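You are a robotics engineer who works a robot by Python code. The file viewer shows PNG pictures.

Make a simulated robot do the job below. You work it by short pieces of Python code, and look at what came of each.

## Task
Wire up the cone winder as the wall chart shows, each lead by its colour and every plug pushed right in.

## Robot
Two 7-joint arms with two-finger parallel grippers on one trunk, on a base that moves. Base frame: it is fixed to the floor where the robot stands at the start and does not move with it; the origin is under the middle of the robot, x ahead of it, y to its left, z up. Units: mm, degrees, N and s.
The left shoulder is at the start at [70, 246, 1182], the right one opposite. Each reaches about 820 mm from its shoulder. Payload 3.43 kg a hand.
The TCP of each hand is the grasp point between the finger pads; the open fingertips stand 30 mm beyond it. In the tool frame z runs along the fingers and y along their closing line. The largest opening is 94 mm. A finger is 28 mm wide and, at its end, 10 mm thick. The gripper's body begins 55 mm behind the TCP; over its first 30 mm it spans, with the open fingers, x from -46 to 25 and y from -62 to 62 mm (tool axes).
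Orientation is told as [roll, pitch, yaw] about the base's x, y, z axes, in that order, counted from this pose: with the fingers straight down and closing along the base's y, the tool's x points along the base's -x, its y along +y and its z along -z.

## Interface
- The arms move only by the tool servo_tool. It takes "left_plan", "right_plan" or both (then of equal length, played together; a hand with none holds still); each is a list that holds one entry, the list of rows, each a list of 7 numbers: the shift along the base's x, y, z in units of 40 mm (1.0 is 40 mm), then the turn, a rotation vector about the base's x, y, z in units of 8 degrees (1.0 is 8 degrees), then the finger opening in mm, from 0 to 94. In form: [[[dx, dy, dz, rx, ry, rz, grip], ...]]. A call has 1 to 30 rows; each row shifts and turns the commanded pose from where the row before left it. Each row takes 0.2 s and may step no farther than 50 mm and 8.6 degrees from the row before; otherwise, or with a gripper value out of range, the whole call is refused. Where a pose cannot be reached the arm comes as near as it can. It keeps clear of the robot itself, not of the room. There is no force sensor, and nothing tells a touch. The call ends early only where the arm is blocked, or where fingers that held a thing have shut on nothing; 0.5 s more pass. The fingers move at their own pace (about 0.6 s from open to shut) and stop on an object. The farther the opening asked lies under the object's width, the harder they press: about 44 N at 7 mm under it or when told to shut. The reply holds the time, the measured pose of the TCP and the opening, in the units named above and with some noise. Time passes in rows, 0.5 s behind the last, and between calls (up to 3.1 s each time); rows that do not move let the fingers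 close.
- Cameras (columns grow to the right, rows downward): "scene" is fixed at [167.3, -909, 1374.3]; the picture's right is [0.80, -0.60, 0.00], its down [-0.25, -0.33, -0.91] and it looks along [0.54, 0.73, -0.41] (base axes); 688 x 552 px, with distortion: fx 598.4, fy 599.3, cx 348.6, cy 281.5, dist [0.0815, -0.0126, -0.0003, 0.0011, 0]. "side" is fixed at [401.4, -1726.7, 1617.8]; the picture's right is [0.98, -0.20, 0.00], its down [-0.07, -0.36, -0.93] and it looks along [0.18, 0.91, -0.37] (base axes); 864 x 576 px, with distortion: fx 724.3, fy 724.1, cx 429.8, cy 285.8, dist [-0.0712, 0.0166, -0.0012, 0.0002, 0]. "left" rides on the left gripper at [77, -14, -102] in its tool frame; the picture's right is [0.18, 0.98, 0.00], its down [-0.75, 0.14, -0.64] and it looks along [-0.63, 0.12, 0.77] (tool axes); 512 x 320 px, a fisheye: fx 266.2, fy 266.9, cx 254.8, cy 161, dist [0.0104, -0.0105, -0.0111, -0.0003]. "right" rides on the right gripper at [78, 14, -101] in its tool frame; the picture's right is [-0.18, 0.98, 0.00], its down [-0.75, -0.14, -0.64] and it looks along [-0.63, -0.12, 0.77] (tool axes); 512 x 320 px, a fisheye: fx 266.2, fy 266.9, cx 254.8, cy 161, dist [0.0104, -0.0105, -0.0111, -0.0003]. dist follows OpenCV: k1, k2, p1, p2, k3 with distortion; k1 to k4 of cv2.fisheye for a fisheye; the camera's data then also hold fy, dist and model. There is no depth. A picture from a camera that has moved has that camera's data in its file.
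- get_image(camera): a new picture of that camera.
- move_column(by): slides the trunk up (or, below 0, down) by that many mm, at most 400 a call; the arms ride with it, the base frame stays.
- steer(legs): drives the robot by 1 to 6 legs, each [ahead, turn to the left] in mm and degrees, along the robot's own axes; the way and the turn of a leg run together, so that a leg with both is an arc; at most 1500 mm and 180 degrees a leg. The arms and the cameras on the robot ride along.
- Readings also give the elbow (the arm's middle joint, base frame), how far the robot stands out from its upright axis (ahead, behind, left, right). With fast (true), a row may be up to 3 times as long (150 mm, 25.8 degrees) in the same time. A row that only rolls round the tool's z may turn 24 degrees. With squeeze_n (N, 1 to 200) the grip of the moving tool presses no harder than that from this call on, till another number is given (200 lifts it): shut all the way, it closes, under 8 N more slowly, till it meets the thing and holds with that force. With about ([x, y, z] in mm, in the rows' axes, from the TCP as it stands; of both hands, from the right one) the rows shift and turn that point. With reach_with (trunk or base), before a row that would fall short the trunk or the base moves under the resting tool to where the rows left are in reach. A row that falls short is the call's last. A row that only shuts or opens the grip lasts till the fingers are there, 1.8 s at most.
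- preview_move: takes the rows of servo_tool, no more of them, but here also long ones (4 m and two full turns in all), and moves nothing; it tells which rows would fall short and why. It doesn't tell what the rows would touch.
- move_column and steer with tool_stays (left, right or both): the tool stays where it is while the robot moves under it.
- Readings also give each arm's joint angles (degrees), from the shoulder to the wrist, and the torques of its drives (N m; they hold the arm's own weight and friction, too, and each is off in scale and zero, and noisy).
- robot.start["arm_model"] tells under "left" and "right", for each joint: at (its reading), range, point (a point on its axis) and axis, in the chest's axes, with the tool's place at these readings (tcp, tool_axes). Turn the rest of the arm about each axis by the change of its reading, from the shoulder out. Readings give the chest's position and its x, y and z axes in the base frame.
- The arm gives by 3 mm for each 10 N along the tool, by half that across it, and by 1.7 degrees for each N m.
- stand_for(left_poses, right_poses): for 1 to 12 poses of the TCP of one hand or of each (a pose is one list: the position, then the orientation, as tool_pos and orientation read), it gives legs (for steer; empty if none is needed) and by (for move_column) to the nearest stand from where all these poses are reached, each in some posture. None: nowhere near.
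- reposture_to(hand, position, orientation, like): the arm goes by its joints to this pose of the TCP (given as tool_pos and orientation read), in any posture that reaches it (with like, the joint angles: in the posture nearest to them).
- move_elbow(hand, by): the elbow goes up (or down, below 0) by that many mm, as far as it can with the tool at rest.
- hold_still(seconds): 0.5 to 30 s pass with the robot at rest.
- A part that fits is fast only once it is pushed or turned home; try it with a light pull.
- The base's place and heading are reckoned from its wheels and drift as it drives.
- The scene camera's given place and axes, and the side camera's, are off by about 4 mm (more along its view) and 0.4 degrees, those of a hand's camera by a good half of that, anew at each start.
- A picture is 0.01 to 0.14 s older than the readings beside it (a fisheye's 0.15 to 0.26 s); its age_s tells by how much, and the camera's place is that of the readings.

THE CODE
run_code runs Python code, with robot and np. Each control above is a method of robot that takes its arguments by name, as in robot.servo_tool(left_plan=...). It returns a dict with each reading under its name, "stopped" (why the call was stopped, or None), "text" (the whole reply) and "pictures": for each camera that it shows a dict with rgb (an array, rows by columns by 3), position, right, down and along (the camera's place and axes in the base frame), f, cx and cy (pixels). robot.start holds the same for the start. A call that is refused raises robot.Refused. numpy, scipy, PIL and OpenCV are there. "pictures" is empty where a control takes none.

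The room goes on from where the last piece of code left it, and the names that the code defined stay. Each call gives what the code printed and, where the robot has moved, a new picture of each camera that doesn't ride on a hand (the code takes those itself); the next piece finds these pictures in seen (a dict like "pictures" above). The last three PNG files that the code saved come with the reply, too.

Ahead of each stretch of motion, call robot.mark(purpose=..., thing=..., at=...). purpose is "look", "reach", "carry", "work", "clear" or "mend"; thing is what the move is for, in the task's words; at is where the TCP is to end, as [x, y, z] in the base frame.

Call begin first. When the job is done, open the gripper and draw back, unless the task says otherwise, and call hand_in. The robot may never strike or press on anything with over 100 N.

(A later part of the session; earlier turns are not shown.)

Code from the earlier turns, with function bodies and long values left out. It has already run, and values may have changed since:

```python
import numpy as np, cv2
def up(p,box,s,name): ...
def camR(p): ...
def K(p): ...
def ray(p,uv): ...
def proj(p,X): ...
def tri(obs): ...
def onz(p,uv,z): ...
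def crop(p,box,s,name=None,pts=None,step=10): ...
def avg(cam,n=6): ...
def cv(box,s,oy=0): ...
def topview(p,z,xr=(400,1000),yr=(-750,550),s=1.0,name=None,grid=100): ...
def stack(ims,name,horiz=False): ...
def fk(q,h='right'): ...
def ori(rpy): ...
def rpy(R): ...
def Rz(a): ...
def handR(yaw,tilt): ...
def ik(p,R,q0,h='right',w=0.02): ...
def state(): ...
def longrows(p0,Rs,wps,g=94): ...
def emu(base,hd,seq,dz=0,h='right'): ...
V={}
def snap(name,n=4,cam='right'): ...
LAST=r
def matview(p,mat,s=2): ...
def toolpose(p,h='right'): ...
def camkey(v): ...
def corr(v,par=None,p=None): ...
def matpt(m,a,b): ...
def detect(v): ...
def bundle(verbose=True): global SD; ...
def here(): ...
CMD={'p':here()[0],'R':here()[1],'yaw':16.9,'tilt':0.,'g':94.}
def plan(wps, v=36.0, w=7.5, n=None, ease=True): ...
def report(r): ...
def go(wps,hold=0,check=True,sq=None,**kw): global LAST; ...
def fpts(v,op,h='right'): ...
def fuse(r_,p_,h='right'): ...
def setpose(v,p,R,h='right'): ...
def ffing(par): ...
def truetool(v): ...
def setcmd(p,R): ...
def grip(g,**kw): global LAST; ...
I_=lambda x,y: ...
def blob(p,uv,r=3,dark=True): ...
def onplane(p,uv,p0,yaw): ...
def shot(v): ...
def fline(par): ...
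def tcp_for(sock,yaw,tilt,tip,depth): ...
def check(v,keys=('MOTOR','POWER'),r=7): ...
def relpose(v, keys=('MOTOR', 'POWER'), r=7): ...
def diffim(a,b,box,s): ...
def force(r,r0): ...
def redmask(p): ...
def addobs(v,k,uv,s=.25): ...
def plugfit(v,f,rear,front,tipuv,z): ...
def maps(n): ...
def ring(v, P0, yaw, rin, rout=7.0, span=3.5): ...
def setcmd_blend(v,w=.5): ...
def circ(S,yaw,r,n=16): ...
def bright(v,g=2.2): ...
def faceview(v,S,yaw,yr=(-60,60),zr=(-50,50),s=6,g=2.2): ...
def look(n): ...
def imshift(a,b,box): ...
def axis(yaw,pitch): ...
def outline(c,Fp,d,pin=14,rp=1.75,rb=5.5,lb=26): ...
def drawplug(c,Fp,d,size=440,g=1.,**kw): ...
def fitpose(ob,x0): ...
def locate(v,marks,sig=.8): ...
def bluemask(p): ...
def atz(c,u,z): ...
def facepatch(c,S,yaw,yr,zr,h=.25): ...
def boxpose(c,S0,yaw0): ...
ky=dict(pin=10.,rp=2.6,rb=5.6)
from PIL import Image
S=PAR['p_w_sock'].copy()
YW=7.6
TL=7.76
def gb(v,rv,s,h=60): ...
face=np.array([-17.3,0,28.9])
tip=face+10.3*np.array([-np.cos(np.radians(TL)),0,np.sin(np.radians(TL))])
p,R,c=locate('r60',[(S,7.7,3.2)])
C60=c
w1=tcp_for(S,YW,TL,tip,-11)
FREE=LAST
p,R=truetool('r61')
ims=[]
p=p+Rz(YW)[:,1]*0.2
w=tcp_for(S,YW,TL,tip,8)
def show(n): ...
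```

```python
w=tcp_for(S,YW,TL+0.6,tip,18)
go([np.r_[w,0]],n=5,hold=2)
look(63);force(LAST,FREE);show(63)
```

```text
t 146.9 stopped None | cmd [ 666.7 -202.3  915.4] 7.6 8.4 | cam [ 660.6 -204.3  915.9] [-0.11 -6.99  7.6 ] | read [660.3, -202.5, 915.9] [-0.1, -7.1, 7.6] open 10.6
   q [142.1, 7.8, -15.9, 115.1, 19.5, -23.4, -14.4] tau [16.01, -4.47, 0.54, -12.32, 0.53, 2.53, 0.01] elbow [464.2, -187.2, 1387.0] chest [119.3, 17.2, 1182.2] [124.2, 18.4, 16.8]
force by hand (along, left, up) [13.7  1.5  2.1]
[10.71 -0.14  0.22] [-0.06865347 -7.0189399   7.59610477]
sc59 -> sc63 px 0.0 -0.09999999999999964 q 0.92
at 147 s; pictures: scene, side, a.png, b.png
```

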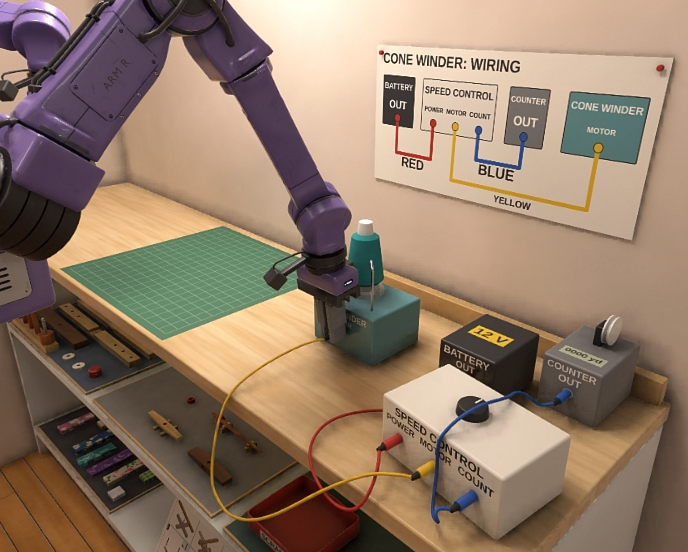

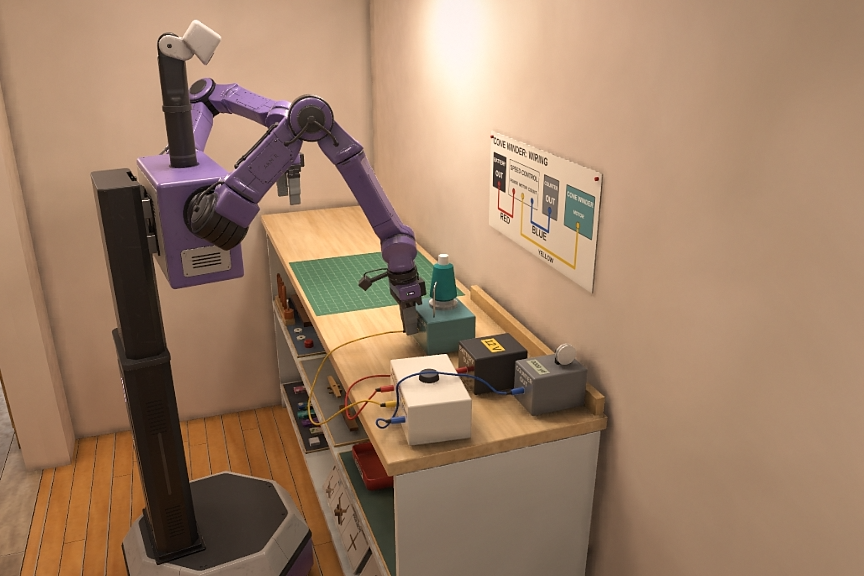

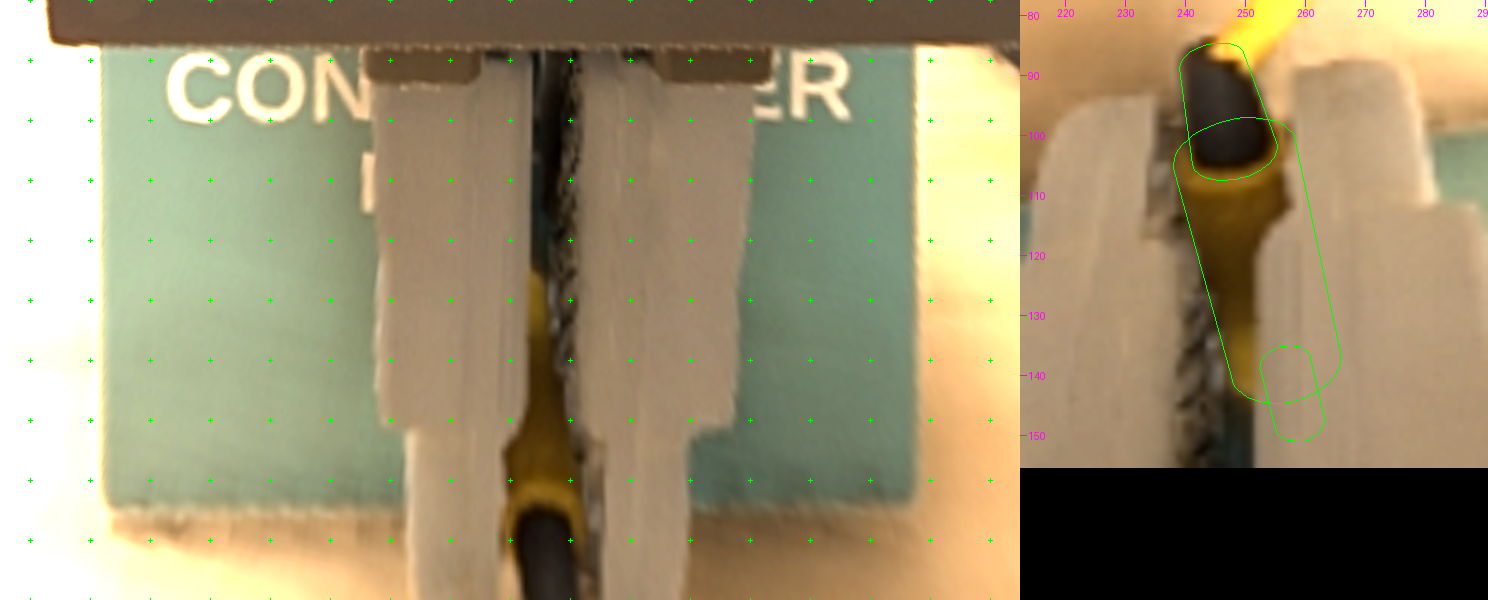

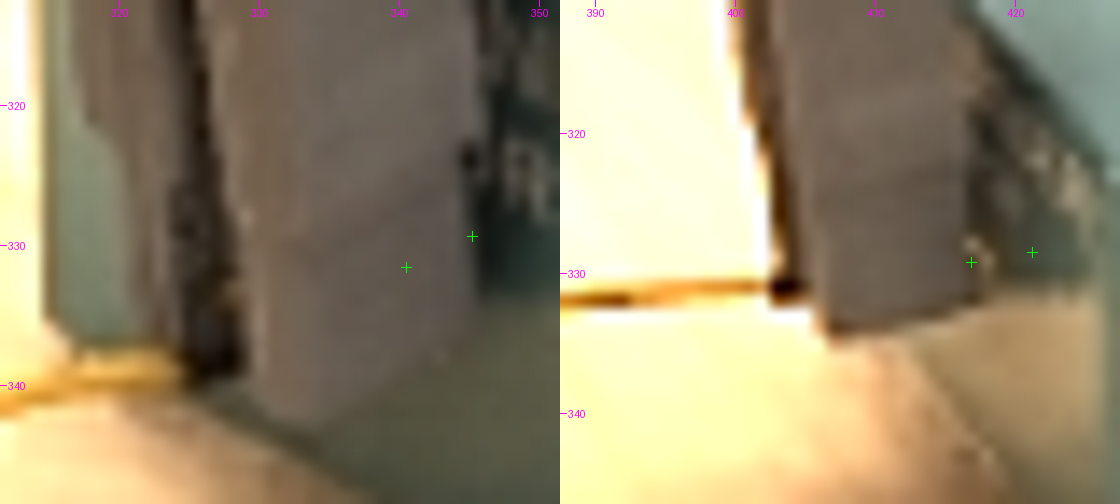

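```python
w=tcp_for(S,YW,TL+1.0,tip,20.3)
go([np.r_[w,0]],n=2,hold=2)
look(64);force(LAST,FREE);show(64)
c=corr('r63');Q=Rz(YW)
def fbox(c,y0,y1,z0,z1):
    u=proj(c,[S+Q[:,1]*y+[0,0,z] for y in (y0,y1) for z in (z0,z1)]);return tuple(int(a) for a in np.r_[u.min(0),u.max(0)])
BX=[fbox(c,38,58,26,36),fbox(c,55,75,-38,-25),fbox(c,-75,-55,-38,-25)];print(BX)
for b in BX: imshift('r63','r64',b)
```

```text
t 147.8 stopped None | cmd [ 668.8 -202.   915.1] 7.6 8.8 | cam [ 663.6 -203.6  915.7] [-0.08 -7.26  7.66] | read [661.6, -201.7, 915.7] [0.0, -7.3, 7.8] open 10.6
   q [142.1, 8.0, -15.8, 115.0, 19.4, -23.1, -14.7] tau [16.41, -4.71, 0.28, -13.21, 0.47, 2.88, 0.01] elbow [464.7, -187.0, 1390.6] chest [119.2, 17.4, 1182.2] [124.2, 18.4, 16.9]
force by hand (along, left, up) [15.3  0.3  2.2]
[12.76  0.52  0.28] [-4.23751140e-03 -7.28276235e+00  7.75338401e+00]
sc59 -> sc64 px 0.5 -0.40000000000000036 q 0.92
[(328, 154, 370, 174), (331, 87, 364, 101), (155, 114, 182, 130)]
r63 -> r64 px 0.0 0.3000000000000007 q 0.99
r63 -> r64 px -0.09999999999999964 -0.09999999999999964 q 1.0
r63 -> r64 px -0.7000000000000002 -0.09999999999999964 q 1.0
at 148 s; pictures: scene, side, a.png, b.png
```

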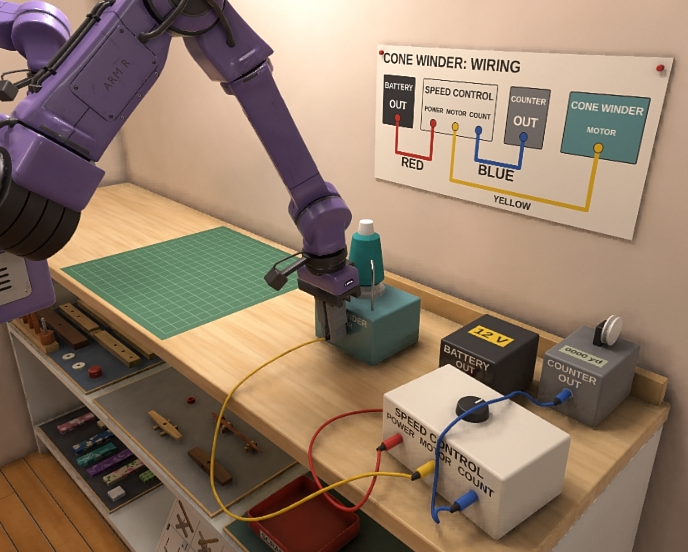

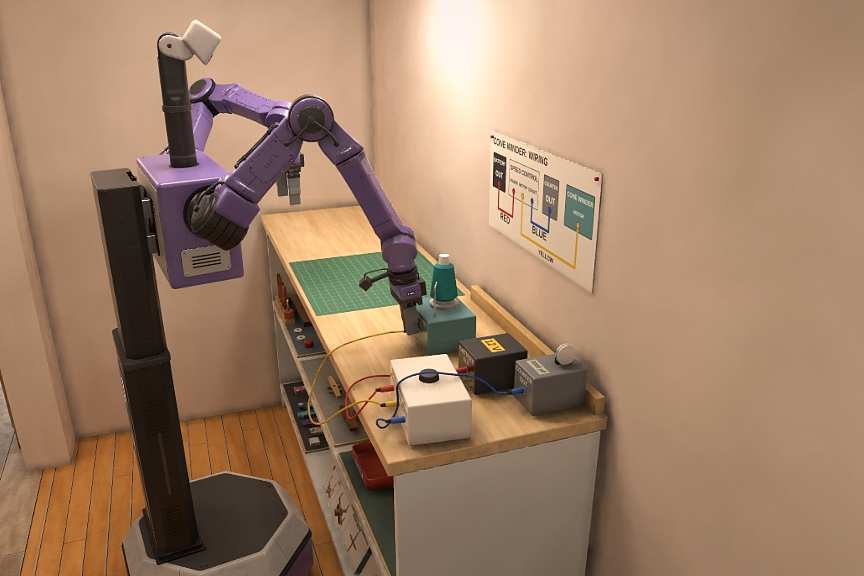

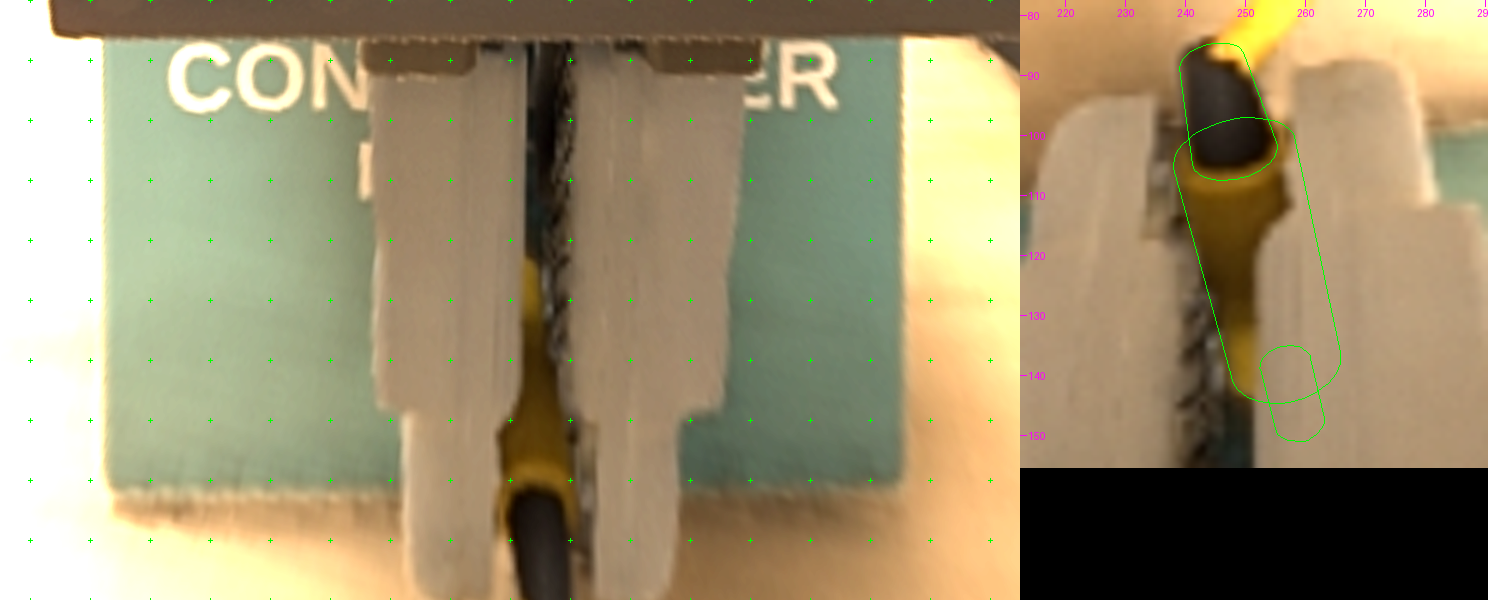

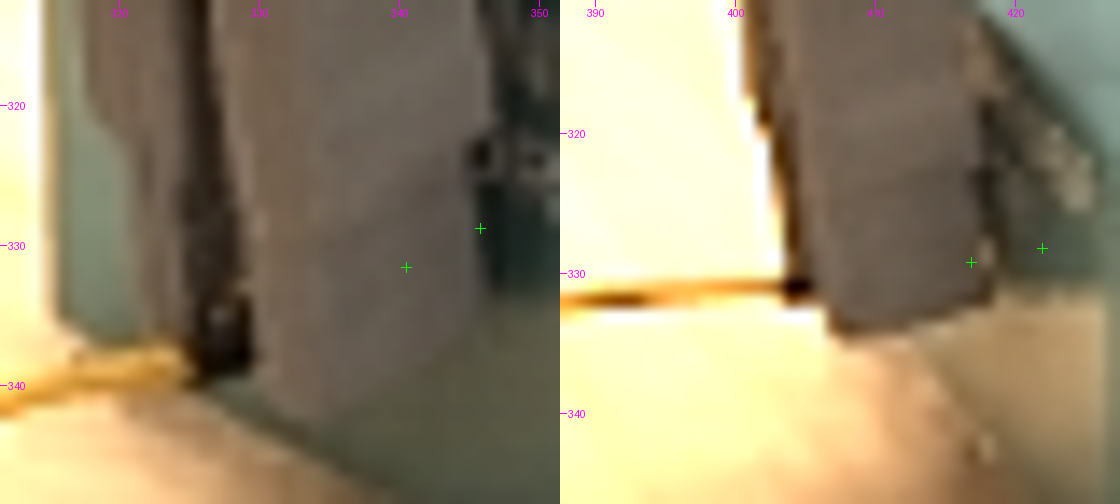

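```python
w=tcp_for(S,YW,TL-0.2,tip,10.0)
robot.mark(purpose='work',thing='light pull on the yellow plug in the cone winder',at=[float(a) for a in w[:3]])
go([np.r_[w,0]],n=3,hold=2)
look(65);force(LAST,FREE);show(65)
for b in BX: imshift('r64','r65',b)
```

```text
t 149.0 stopped None | cmd [ 659.1 -203.3  915.8] 7.6 7.6 | cam [ 663.5 -202.9  916.6] [-0.16 -7.56  7.66] | read [661.5, -201.6, 915.6] [-0.1, -7.5, 7.7] open 10.6
   q [142.3, 7.1, -16.3, 115.8, 21.9, -22.5, -17.0] tau [12.91, -2.61, -0.12, -3.87, 0.05, -0.03, -0.06] elbow [461.2, -180.4, 1390.1] chest [121.8, 18.3, 1182.1] [124.4, 18.5, 16.9]
force by hand (along, left, up) [-1.   1.1  1.9]
[12.78  0.75  0.36] [-0.11789222 -7.50651836  7.68222307]
sc59 -> sc65 px 0.5 -0.40000000000000036 q 0.92
r64 -> r65 px -0.20000000000000018 0.09999999999999964 q 1.0
r64 -> r65 px 0.1999999999999993 0.0 q 1.0
r64 -> r65 px 0.1999999999999993 0.0 q 1.0
at 149 s; pictures: scene, side, a.png, b.png
```

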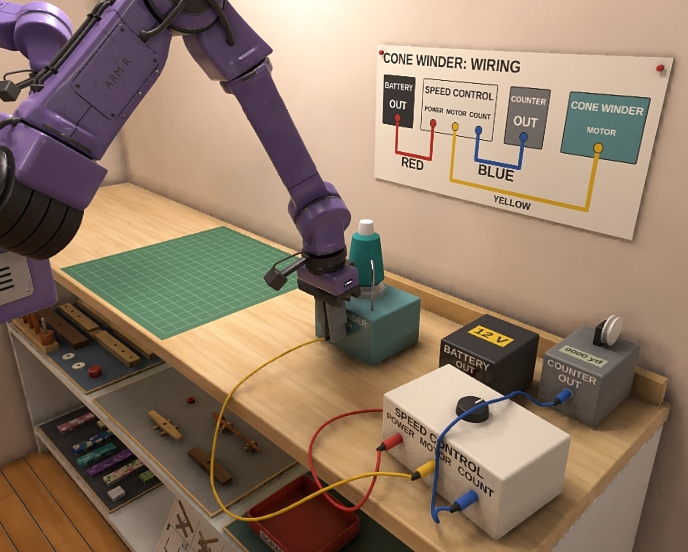

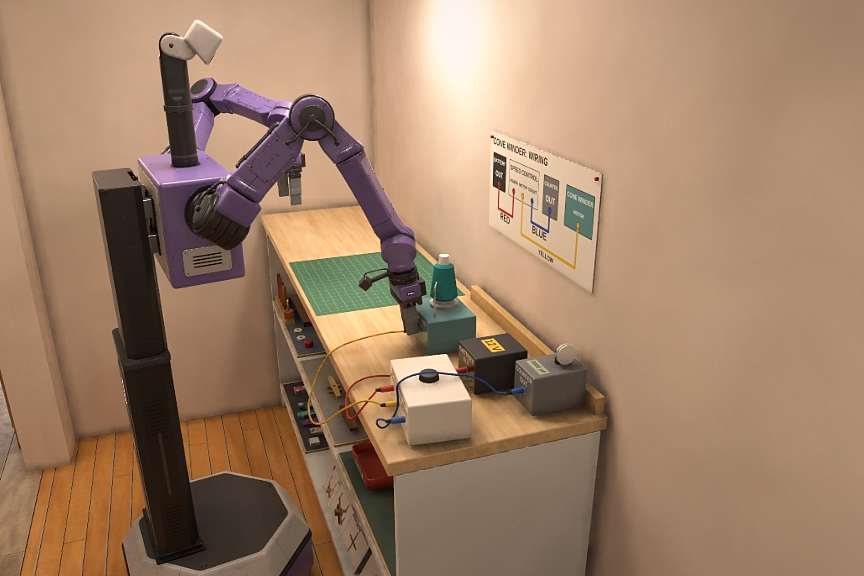

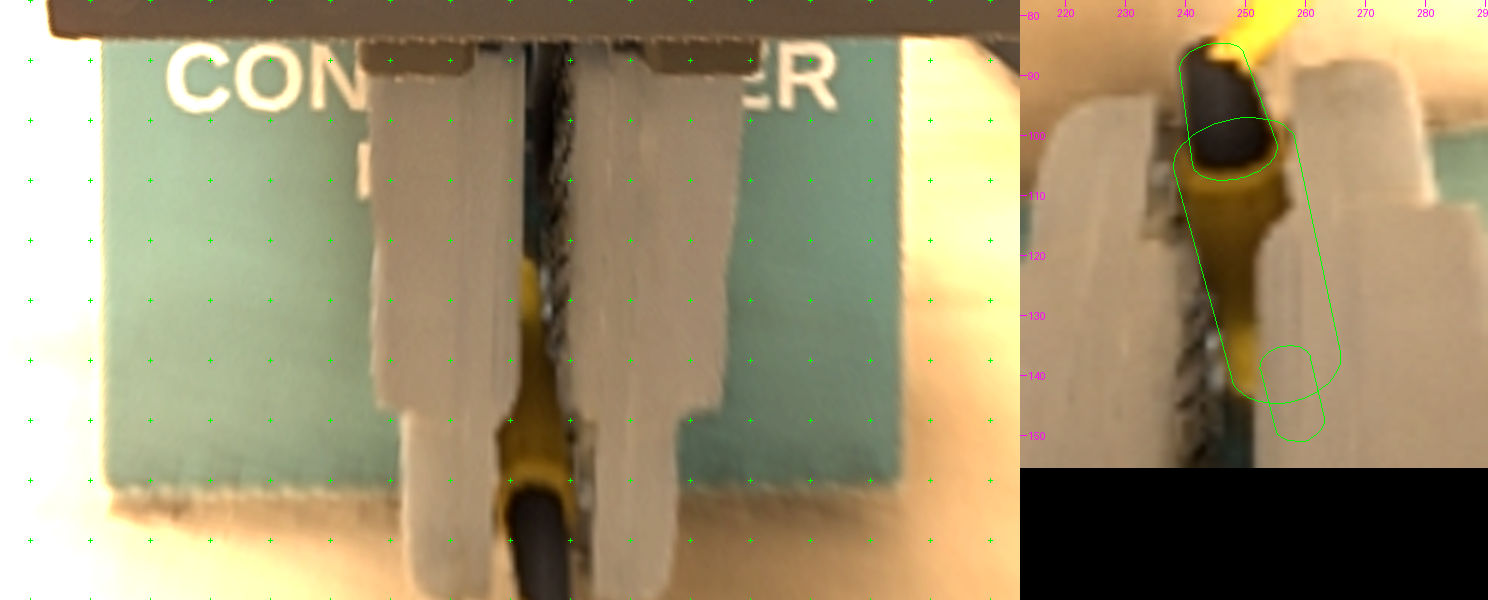

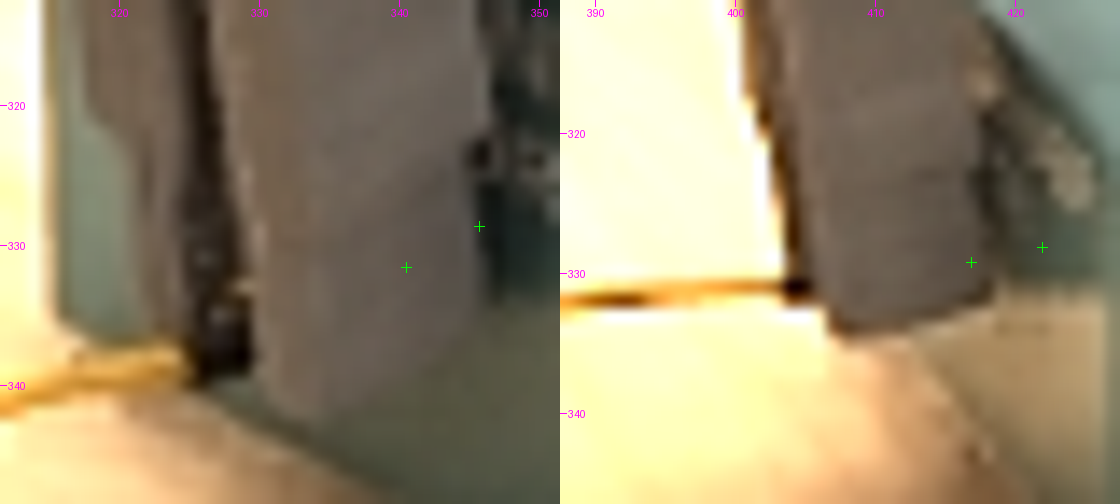

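```python
robot.mark(purpose='clear',thing='yellow plug in the cone winder',at=[float(a) for a in CMD['p']])
grip(30)
look(66)
S2=S+Rz(YW)[:,0]*1.6
ims=[]
for v in ('r66','r57','r52'):
    ims.append(crop(V[v]['rgb']*1.8,(215,70,295,175),6))
stack(ims,'a.png',True)
stack([faceview('r66',S2,YW,yr=(-85,85),g=1.8),drawplug(corr('r66'),S2,axis(YW,0),500,2.,**ky)],'b.png',True)
```

```text
t 149.7 stopped None | cmd [ 659.1 -203.3  915.8] 7.6 7.6 | cam [ 660.9 -201.7  916.8] [-0.21 -7.52  7.7 ] | read [660.0, -201.5, 916.5] [-0.1, -7.5, 7.7] open 30.2
   q [142.4, 7.1, -16.2, 116.0, 21.9, -22.3, -17.0] tau [12.7, -2.45, -0.89, -4.53, 0.02, 0.04, -0.04] elbow [461.2, -180.4, 1390.1] chest [121.5, 18.8, 1182.0] [124.2, 18.5, 16.9]
at 150 s; pictures: scene, side, a.png, b.png
```

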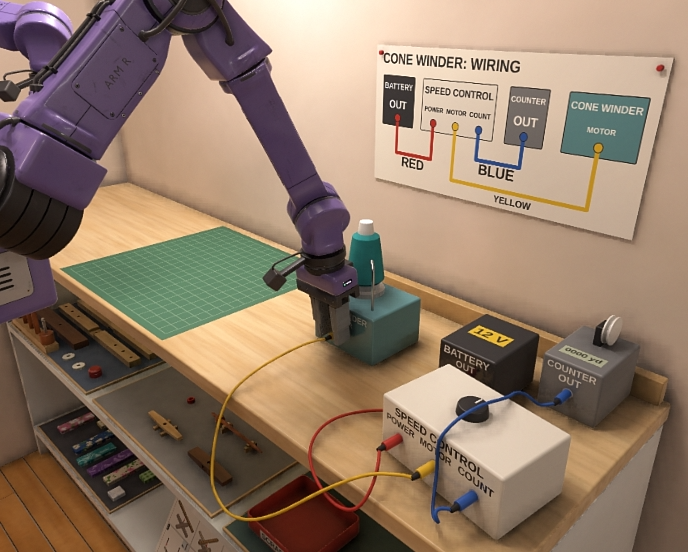

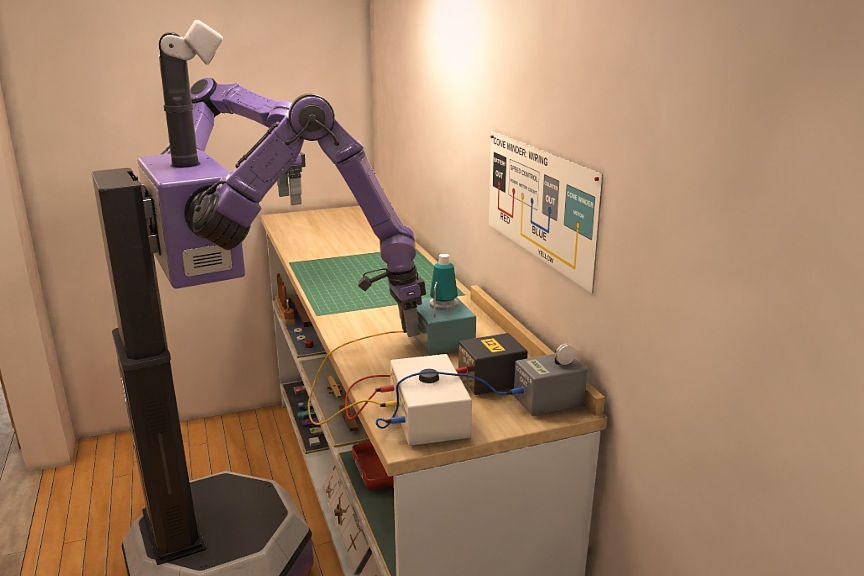

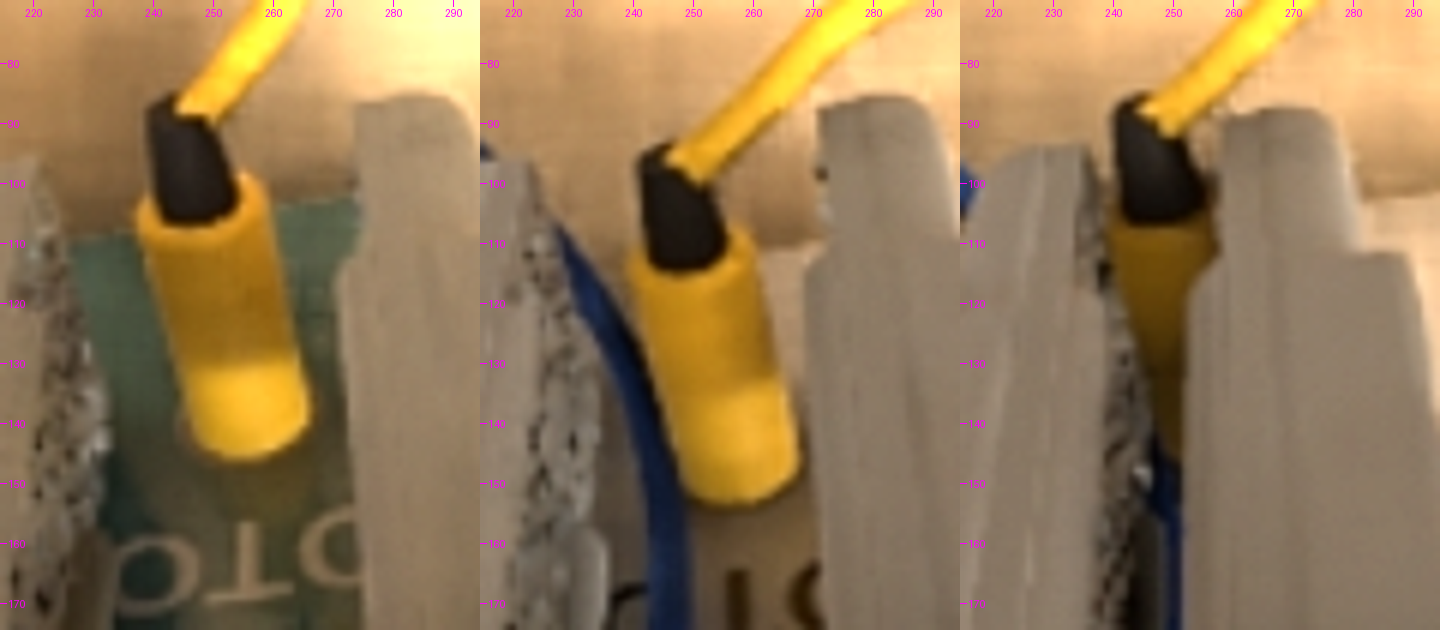

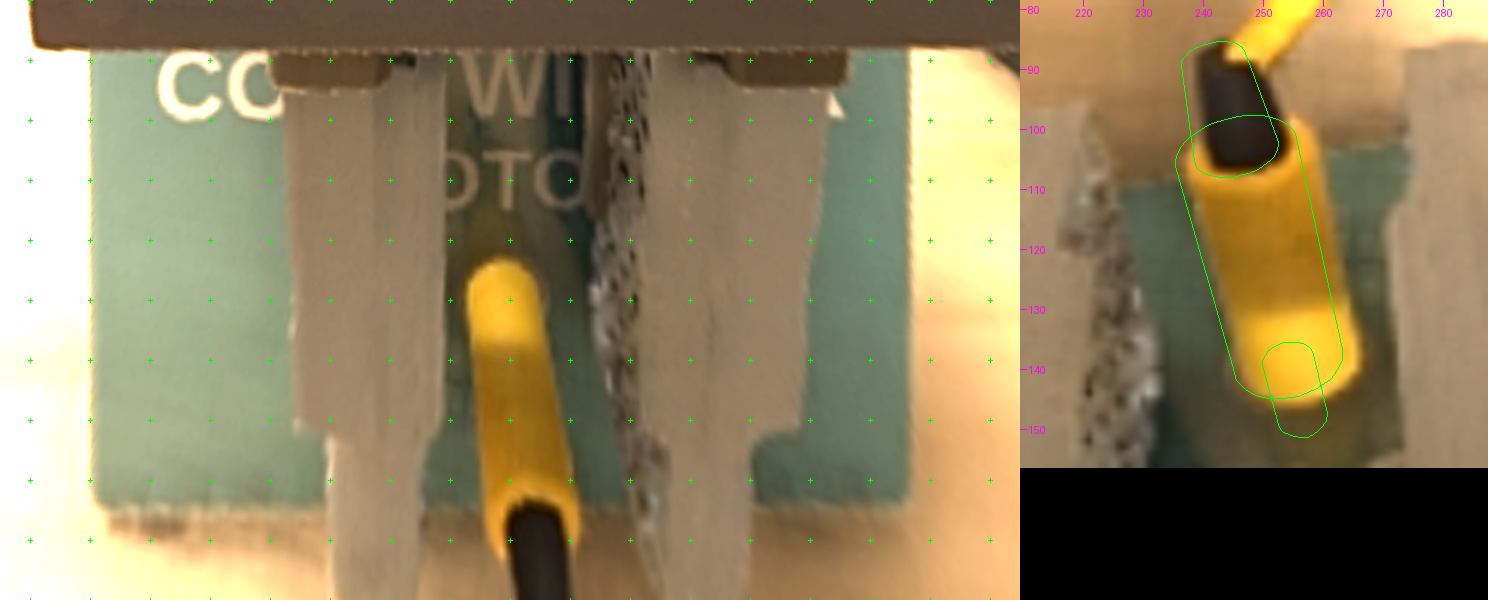

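```python
p0=CMD['p'].copy();up=-CMD['R'][:,2]
robot.mark(purpose='clear',thing='cone winder and its leads',at=[540.,-215.,1090.])
go([np.r_[p0+up*40,YW,TL,32],(540,-215,1090,12,5,90)],hold=1)
look(67)
Image.fromarray(V['sc67']['rgb']).crop((190,200,688,552)).resize((1494,1056),Image.BICUBIC).save('a.png')
Image.fromarray(V['r67']['rgb']).resize((1280,800),Image.BICUBIC).save('b.png')
Image.fromarray(V['sd67']['rgb']).crop((290,240,620,470)).resize((1320,920),Image.BICUBIC).save('c.png')
```

```text
NOT MOVED: right hand would fall short: row 7, 8, 9 (row 7: the arm would meet the robot's body; short by 12.0 mm and 0.0 degrees; another posture of the arm reaches the last pose; with reach_with the robot looks for a place from which the rows are in reach)
Traceback (most recent call last):
  File "code88", line 3, in <module>
    go([np.r_[p0+up*40,YW,TL,32],(540,-215,1090,12,5,90)],hold=1)
    ~~^^^^^^^^^^^^^^^^^^^^^^^^^^^^^^^^^^^^^^^^^^^^^^^^^^^^^^^^^^^
  File "code13", line 30, in go
    if 'every row' not in t: print('NOT MOVED:',t);raise RuntimeError('preview')
                                                   ^^^^^^^^^^^^^^^^^^^^^^^^^^^^^
RuntimeError: preview
at 150 s; pictures: scene, side
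```

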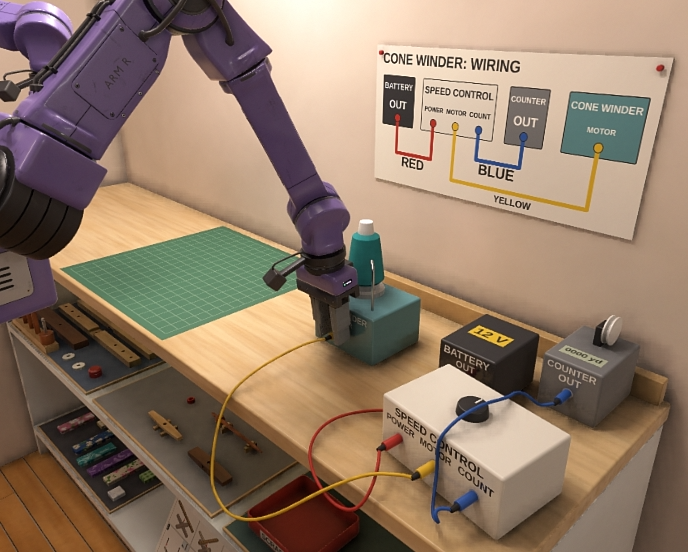

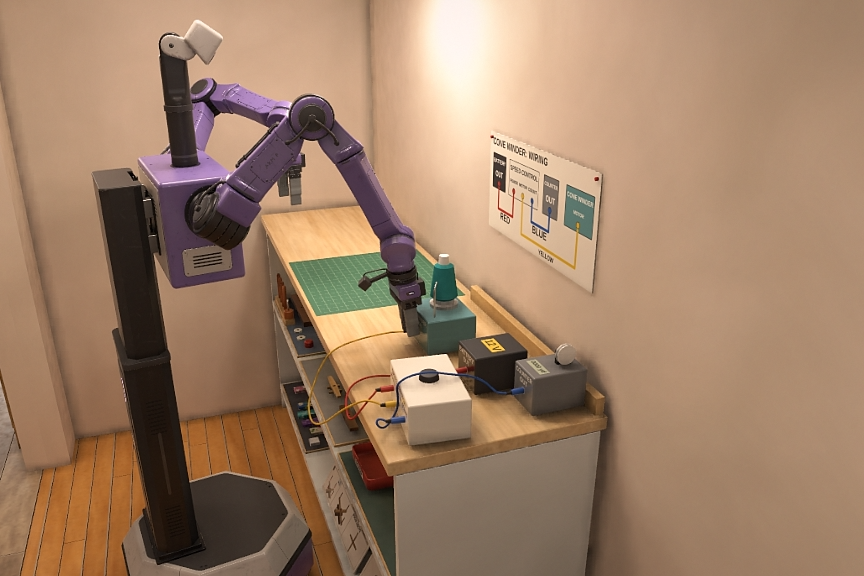

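```python
for e in [(570,-270,1090,10,10,90),(580,-260,1075,10,10,90),(590,-240,1060,10,10,90),(600,-215,1040,8,8,90)]:
    wp=[np.r_[p0+up*40,YW,TL,32],e]
    rows,Q=plan(wp);t=robot.preview_move(right_plan=[rows])['text'];print(e,t)
    if 'every row' in t: break
else: raise RuntimeError('none')
robot.mark(purpose='clear',thing='cone winder and its leads',at=[float(a) for a in e[:3]])
go(wp,hold=1)
look(67)
Image.fromarray(V['sc67']['rgb']).crop((190,200,688,552)).resize((1494,1056),Image.BICUBIC).save('a.png')
Image.fromarray(V['r67']['rgb']).resize((1280,800),Image.BICUBIC).save('b.png')
Image.fromarray(V['sd67']['rgb']).crop((290,240,620,470)).resize((1320,920),Image.BICUBIC).save('c.png')
```

```text
(570, -270, 1090, 10, 10, 90) every row is in reach
t 152.1 stopped None | cmd [ 570. -270. 1090.] 10.0 10.0 | cam [ 571.6 -268.5 1088.9] [ 0.06 -9.79  9.75] | read [569.5, -267.8, 1090.5] [0.0, -9.7, 9.9] open 90.2
   q [169.8, -18.8, -40.5, 133.7, 51.2, -55.6, -40.5] tau [7.82, -2.09, -2.88, -6.2, 0.1, 0.11, -0.04] elbow [306.6, -108.3, 1451.6] chest [123.6, 16.7, 1181.4] [124.2, 18.5, 16.9]
at 152 s; pictures: scene, side, a.png, b.png, c.png
```

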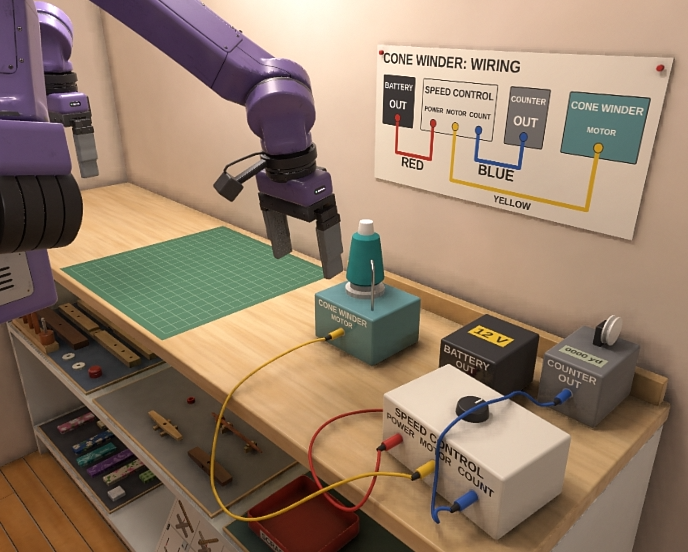

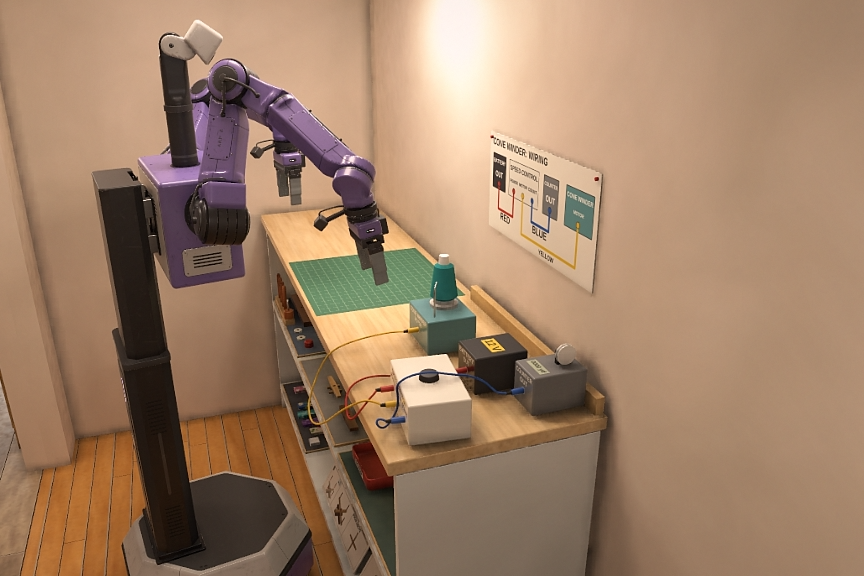

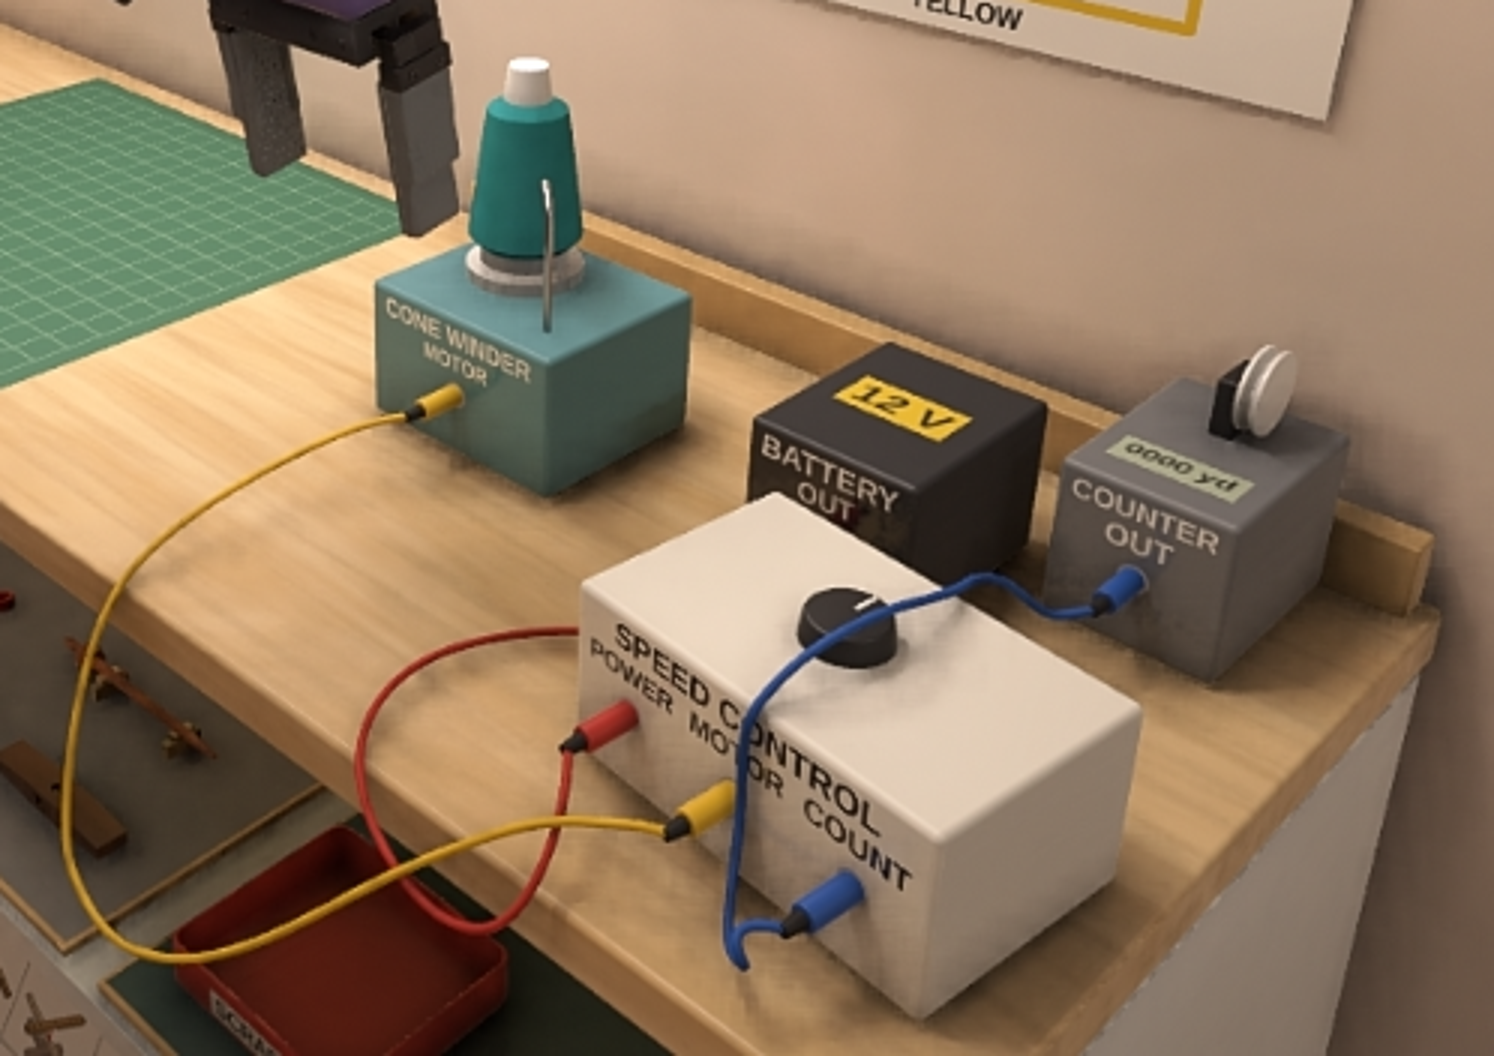

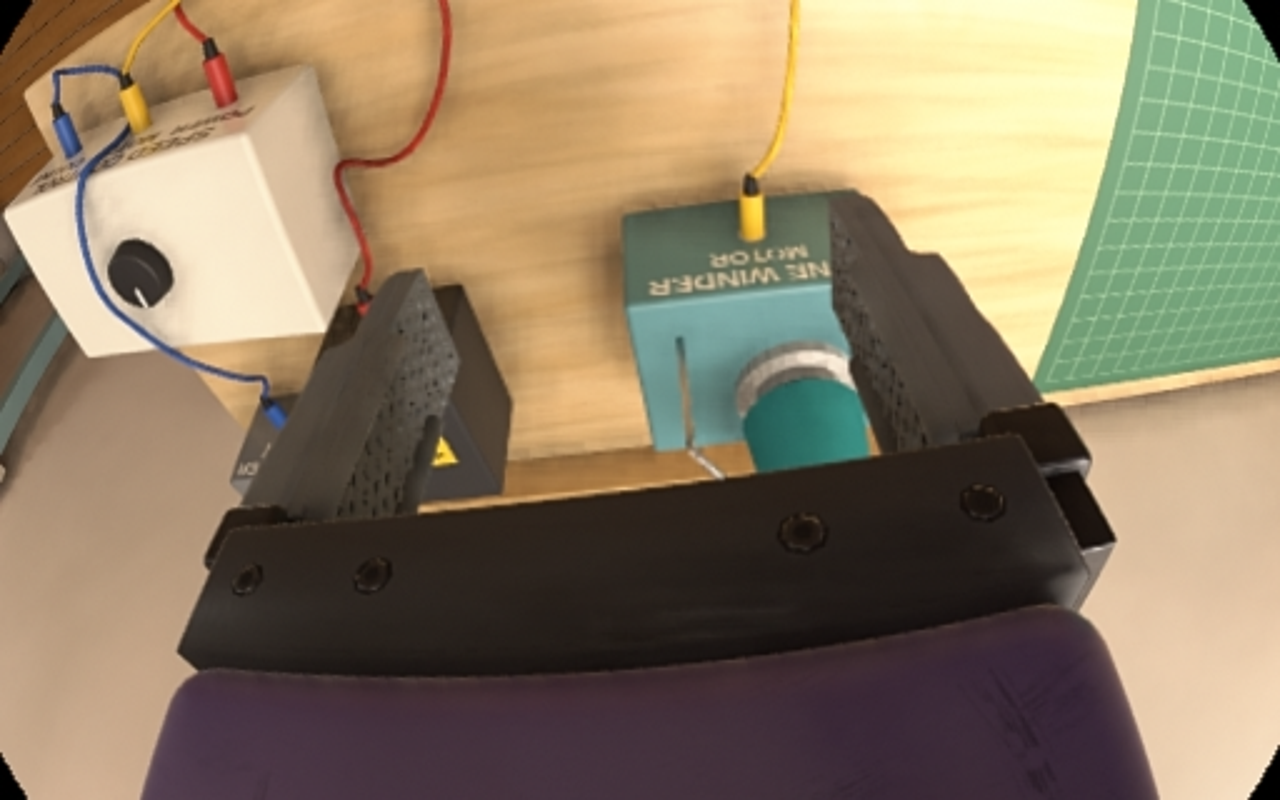

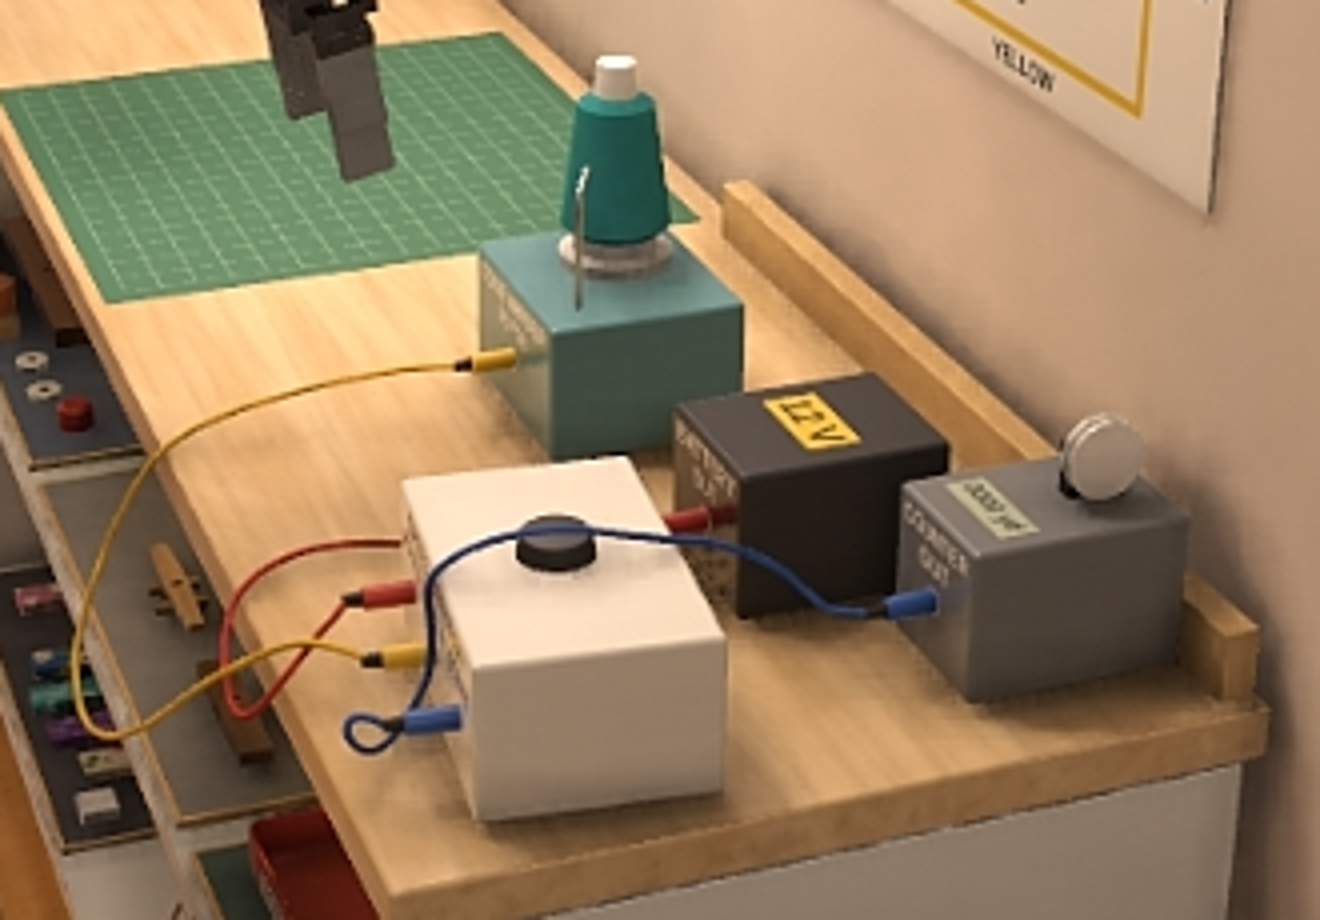

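```python
for nm,b in [('red POWER',(378,432,404,452)),('yellow MOTOR',(413,459,434,480)),('blue COUNT',(452,488,480,512)),('blue counter',(552,388,574,406))]:
    print(nm,end=' ');imshift('sc58','sc67',b)
stack([crop(V['sc67'],(365,420,490,525),7),crop(V['r67'],(10,8,110,80),7)],'a.png',True)
stack([crop(V['sc67']['rgb']*1.4,(540,375,590,420),9),crop(V['r67'],(280,62,325,110),9),crop(V['r60']['rgb']*1.6,(12,175,62,225),9)],'b.png',True)
```

```text
red POWER sc58 -> sc67 px 0.0 0.0 q 1.0
yellow MOTOR sc58 -> sc67 px 0.0 0.0 q 0.99
blue COUNT sc58 -> sc67 px 0.0 0.0 q 1.0
blue counter sc58 -> sc67 px 0.0 0.0 q 1.0
at 152 s; pictures: a.png, b.png
```

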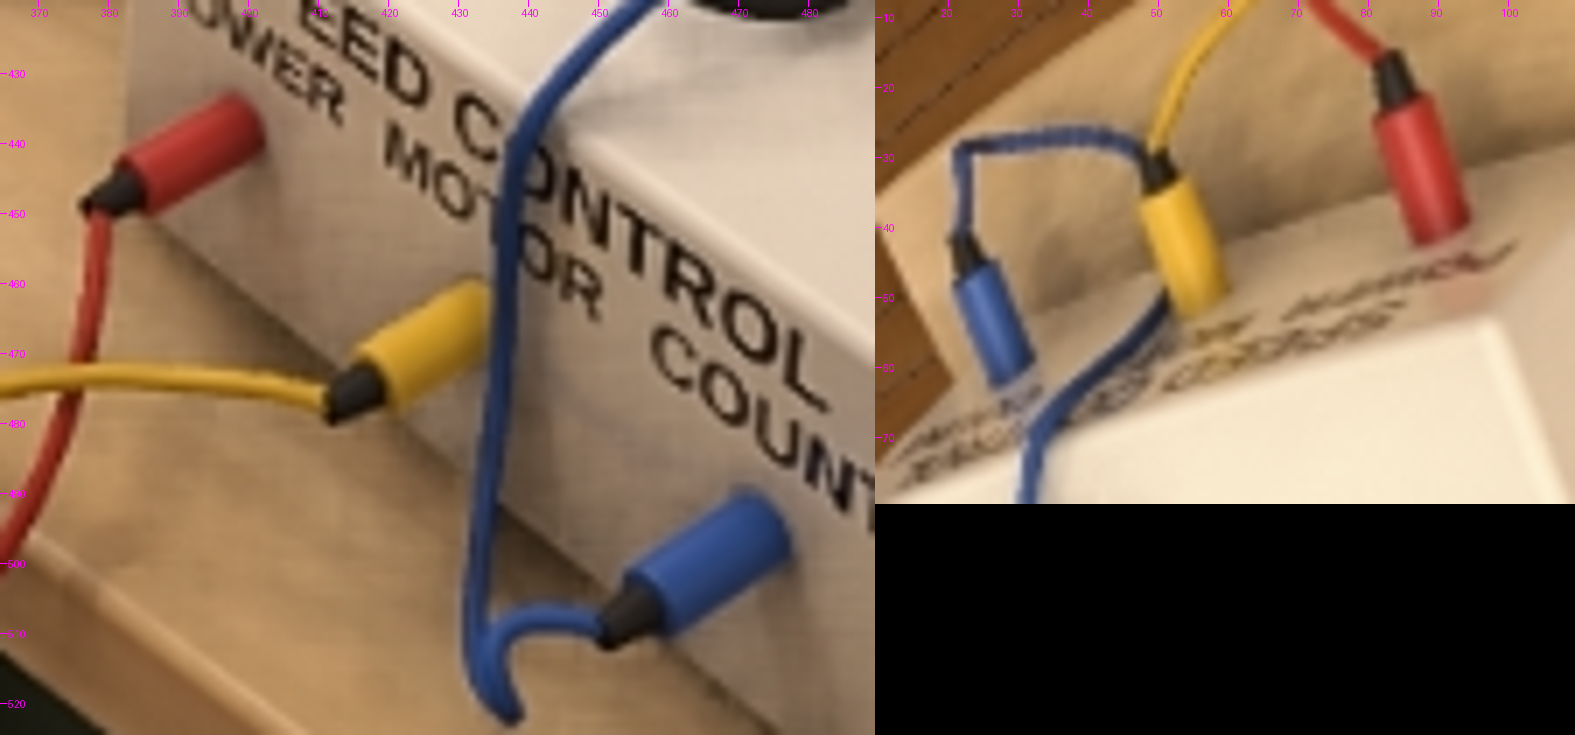

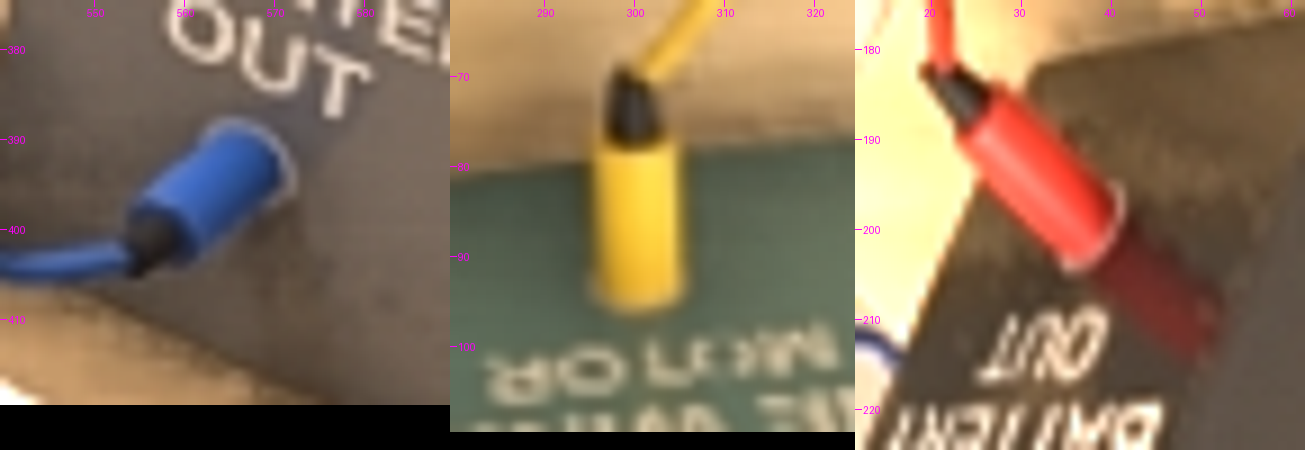

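Request:
hand_in()

```text
Handed in.
```

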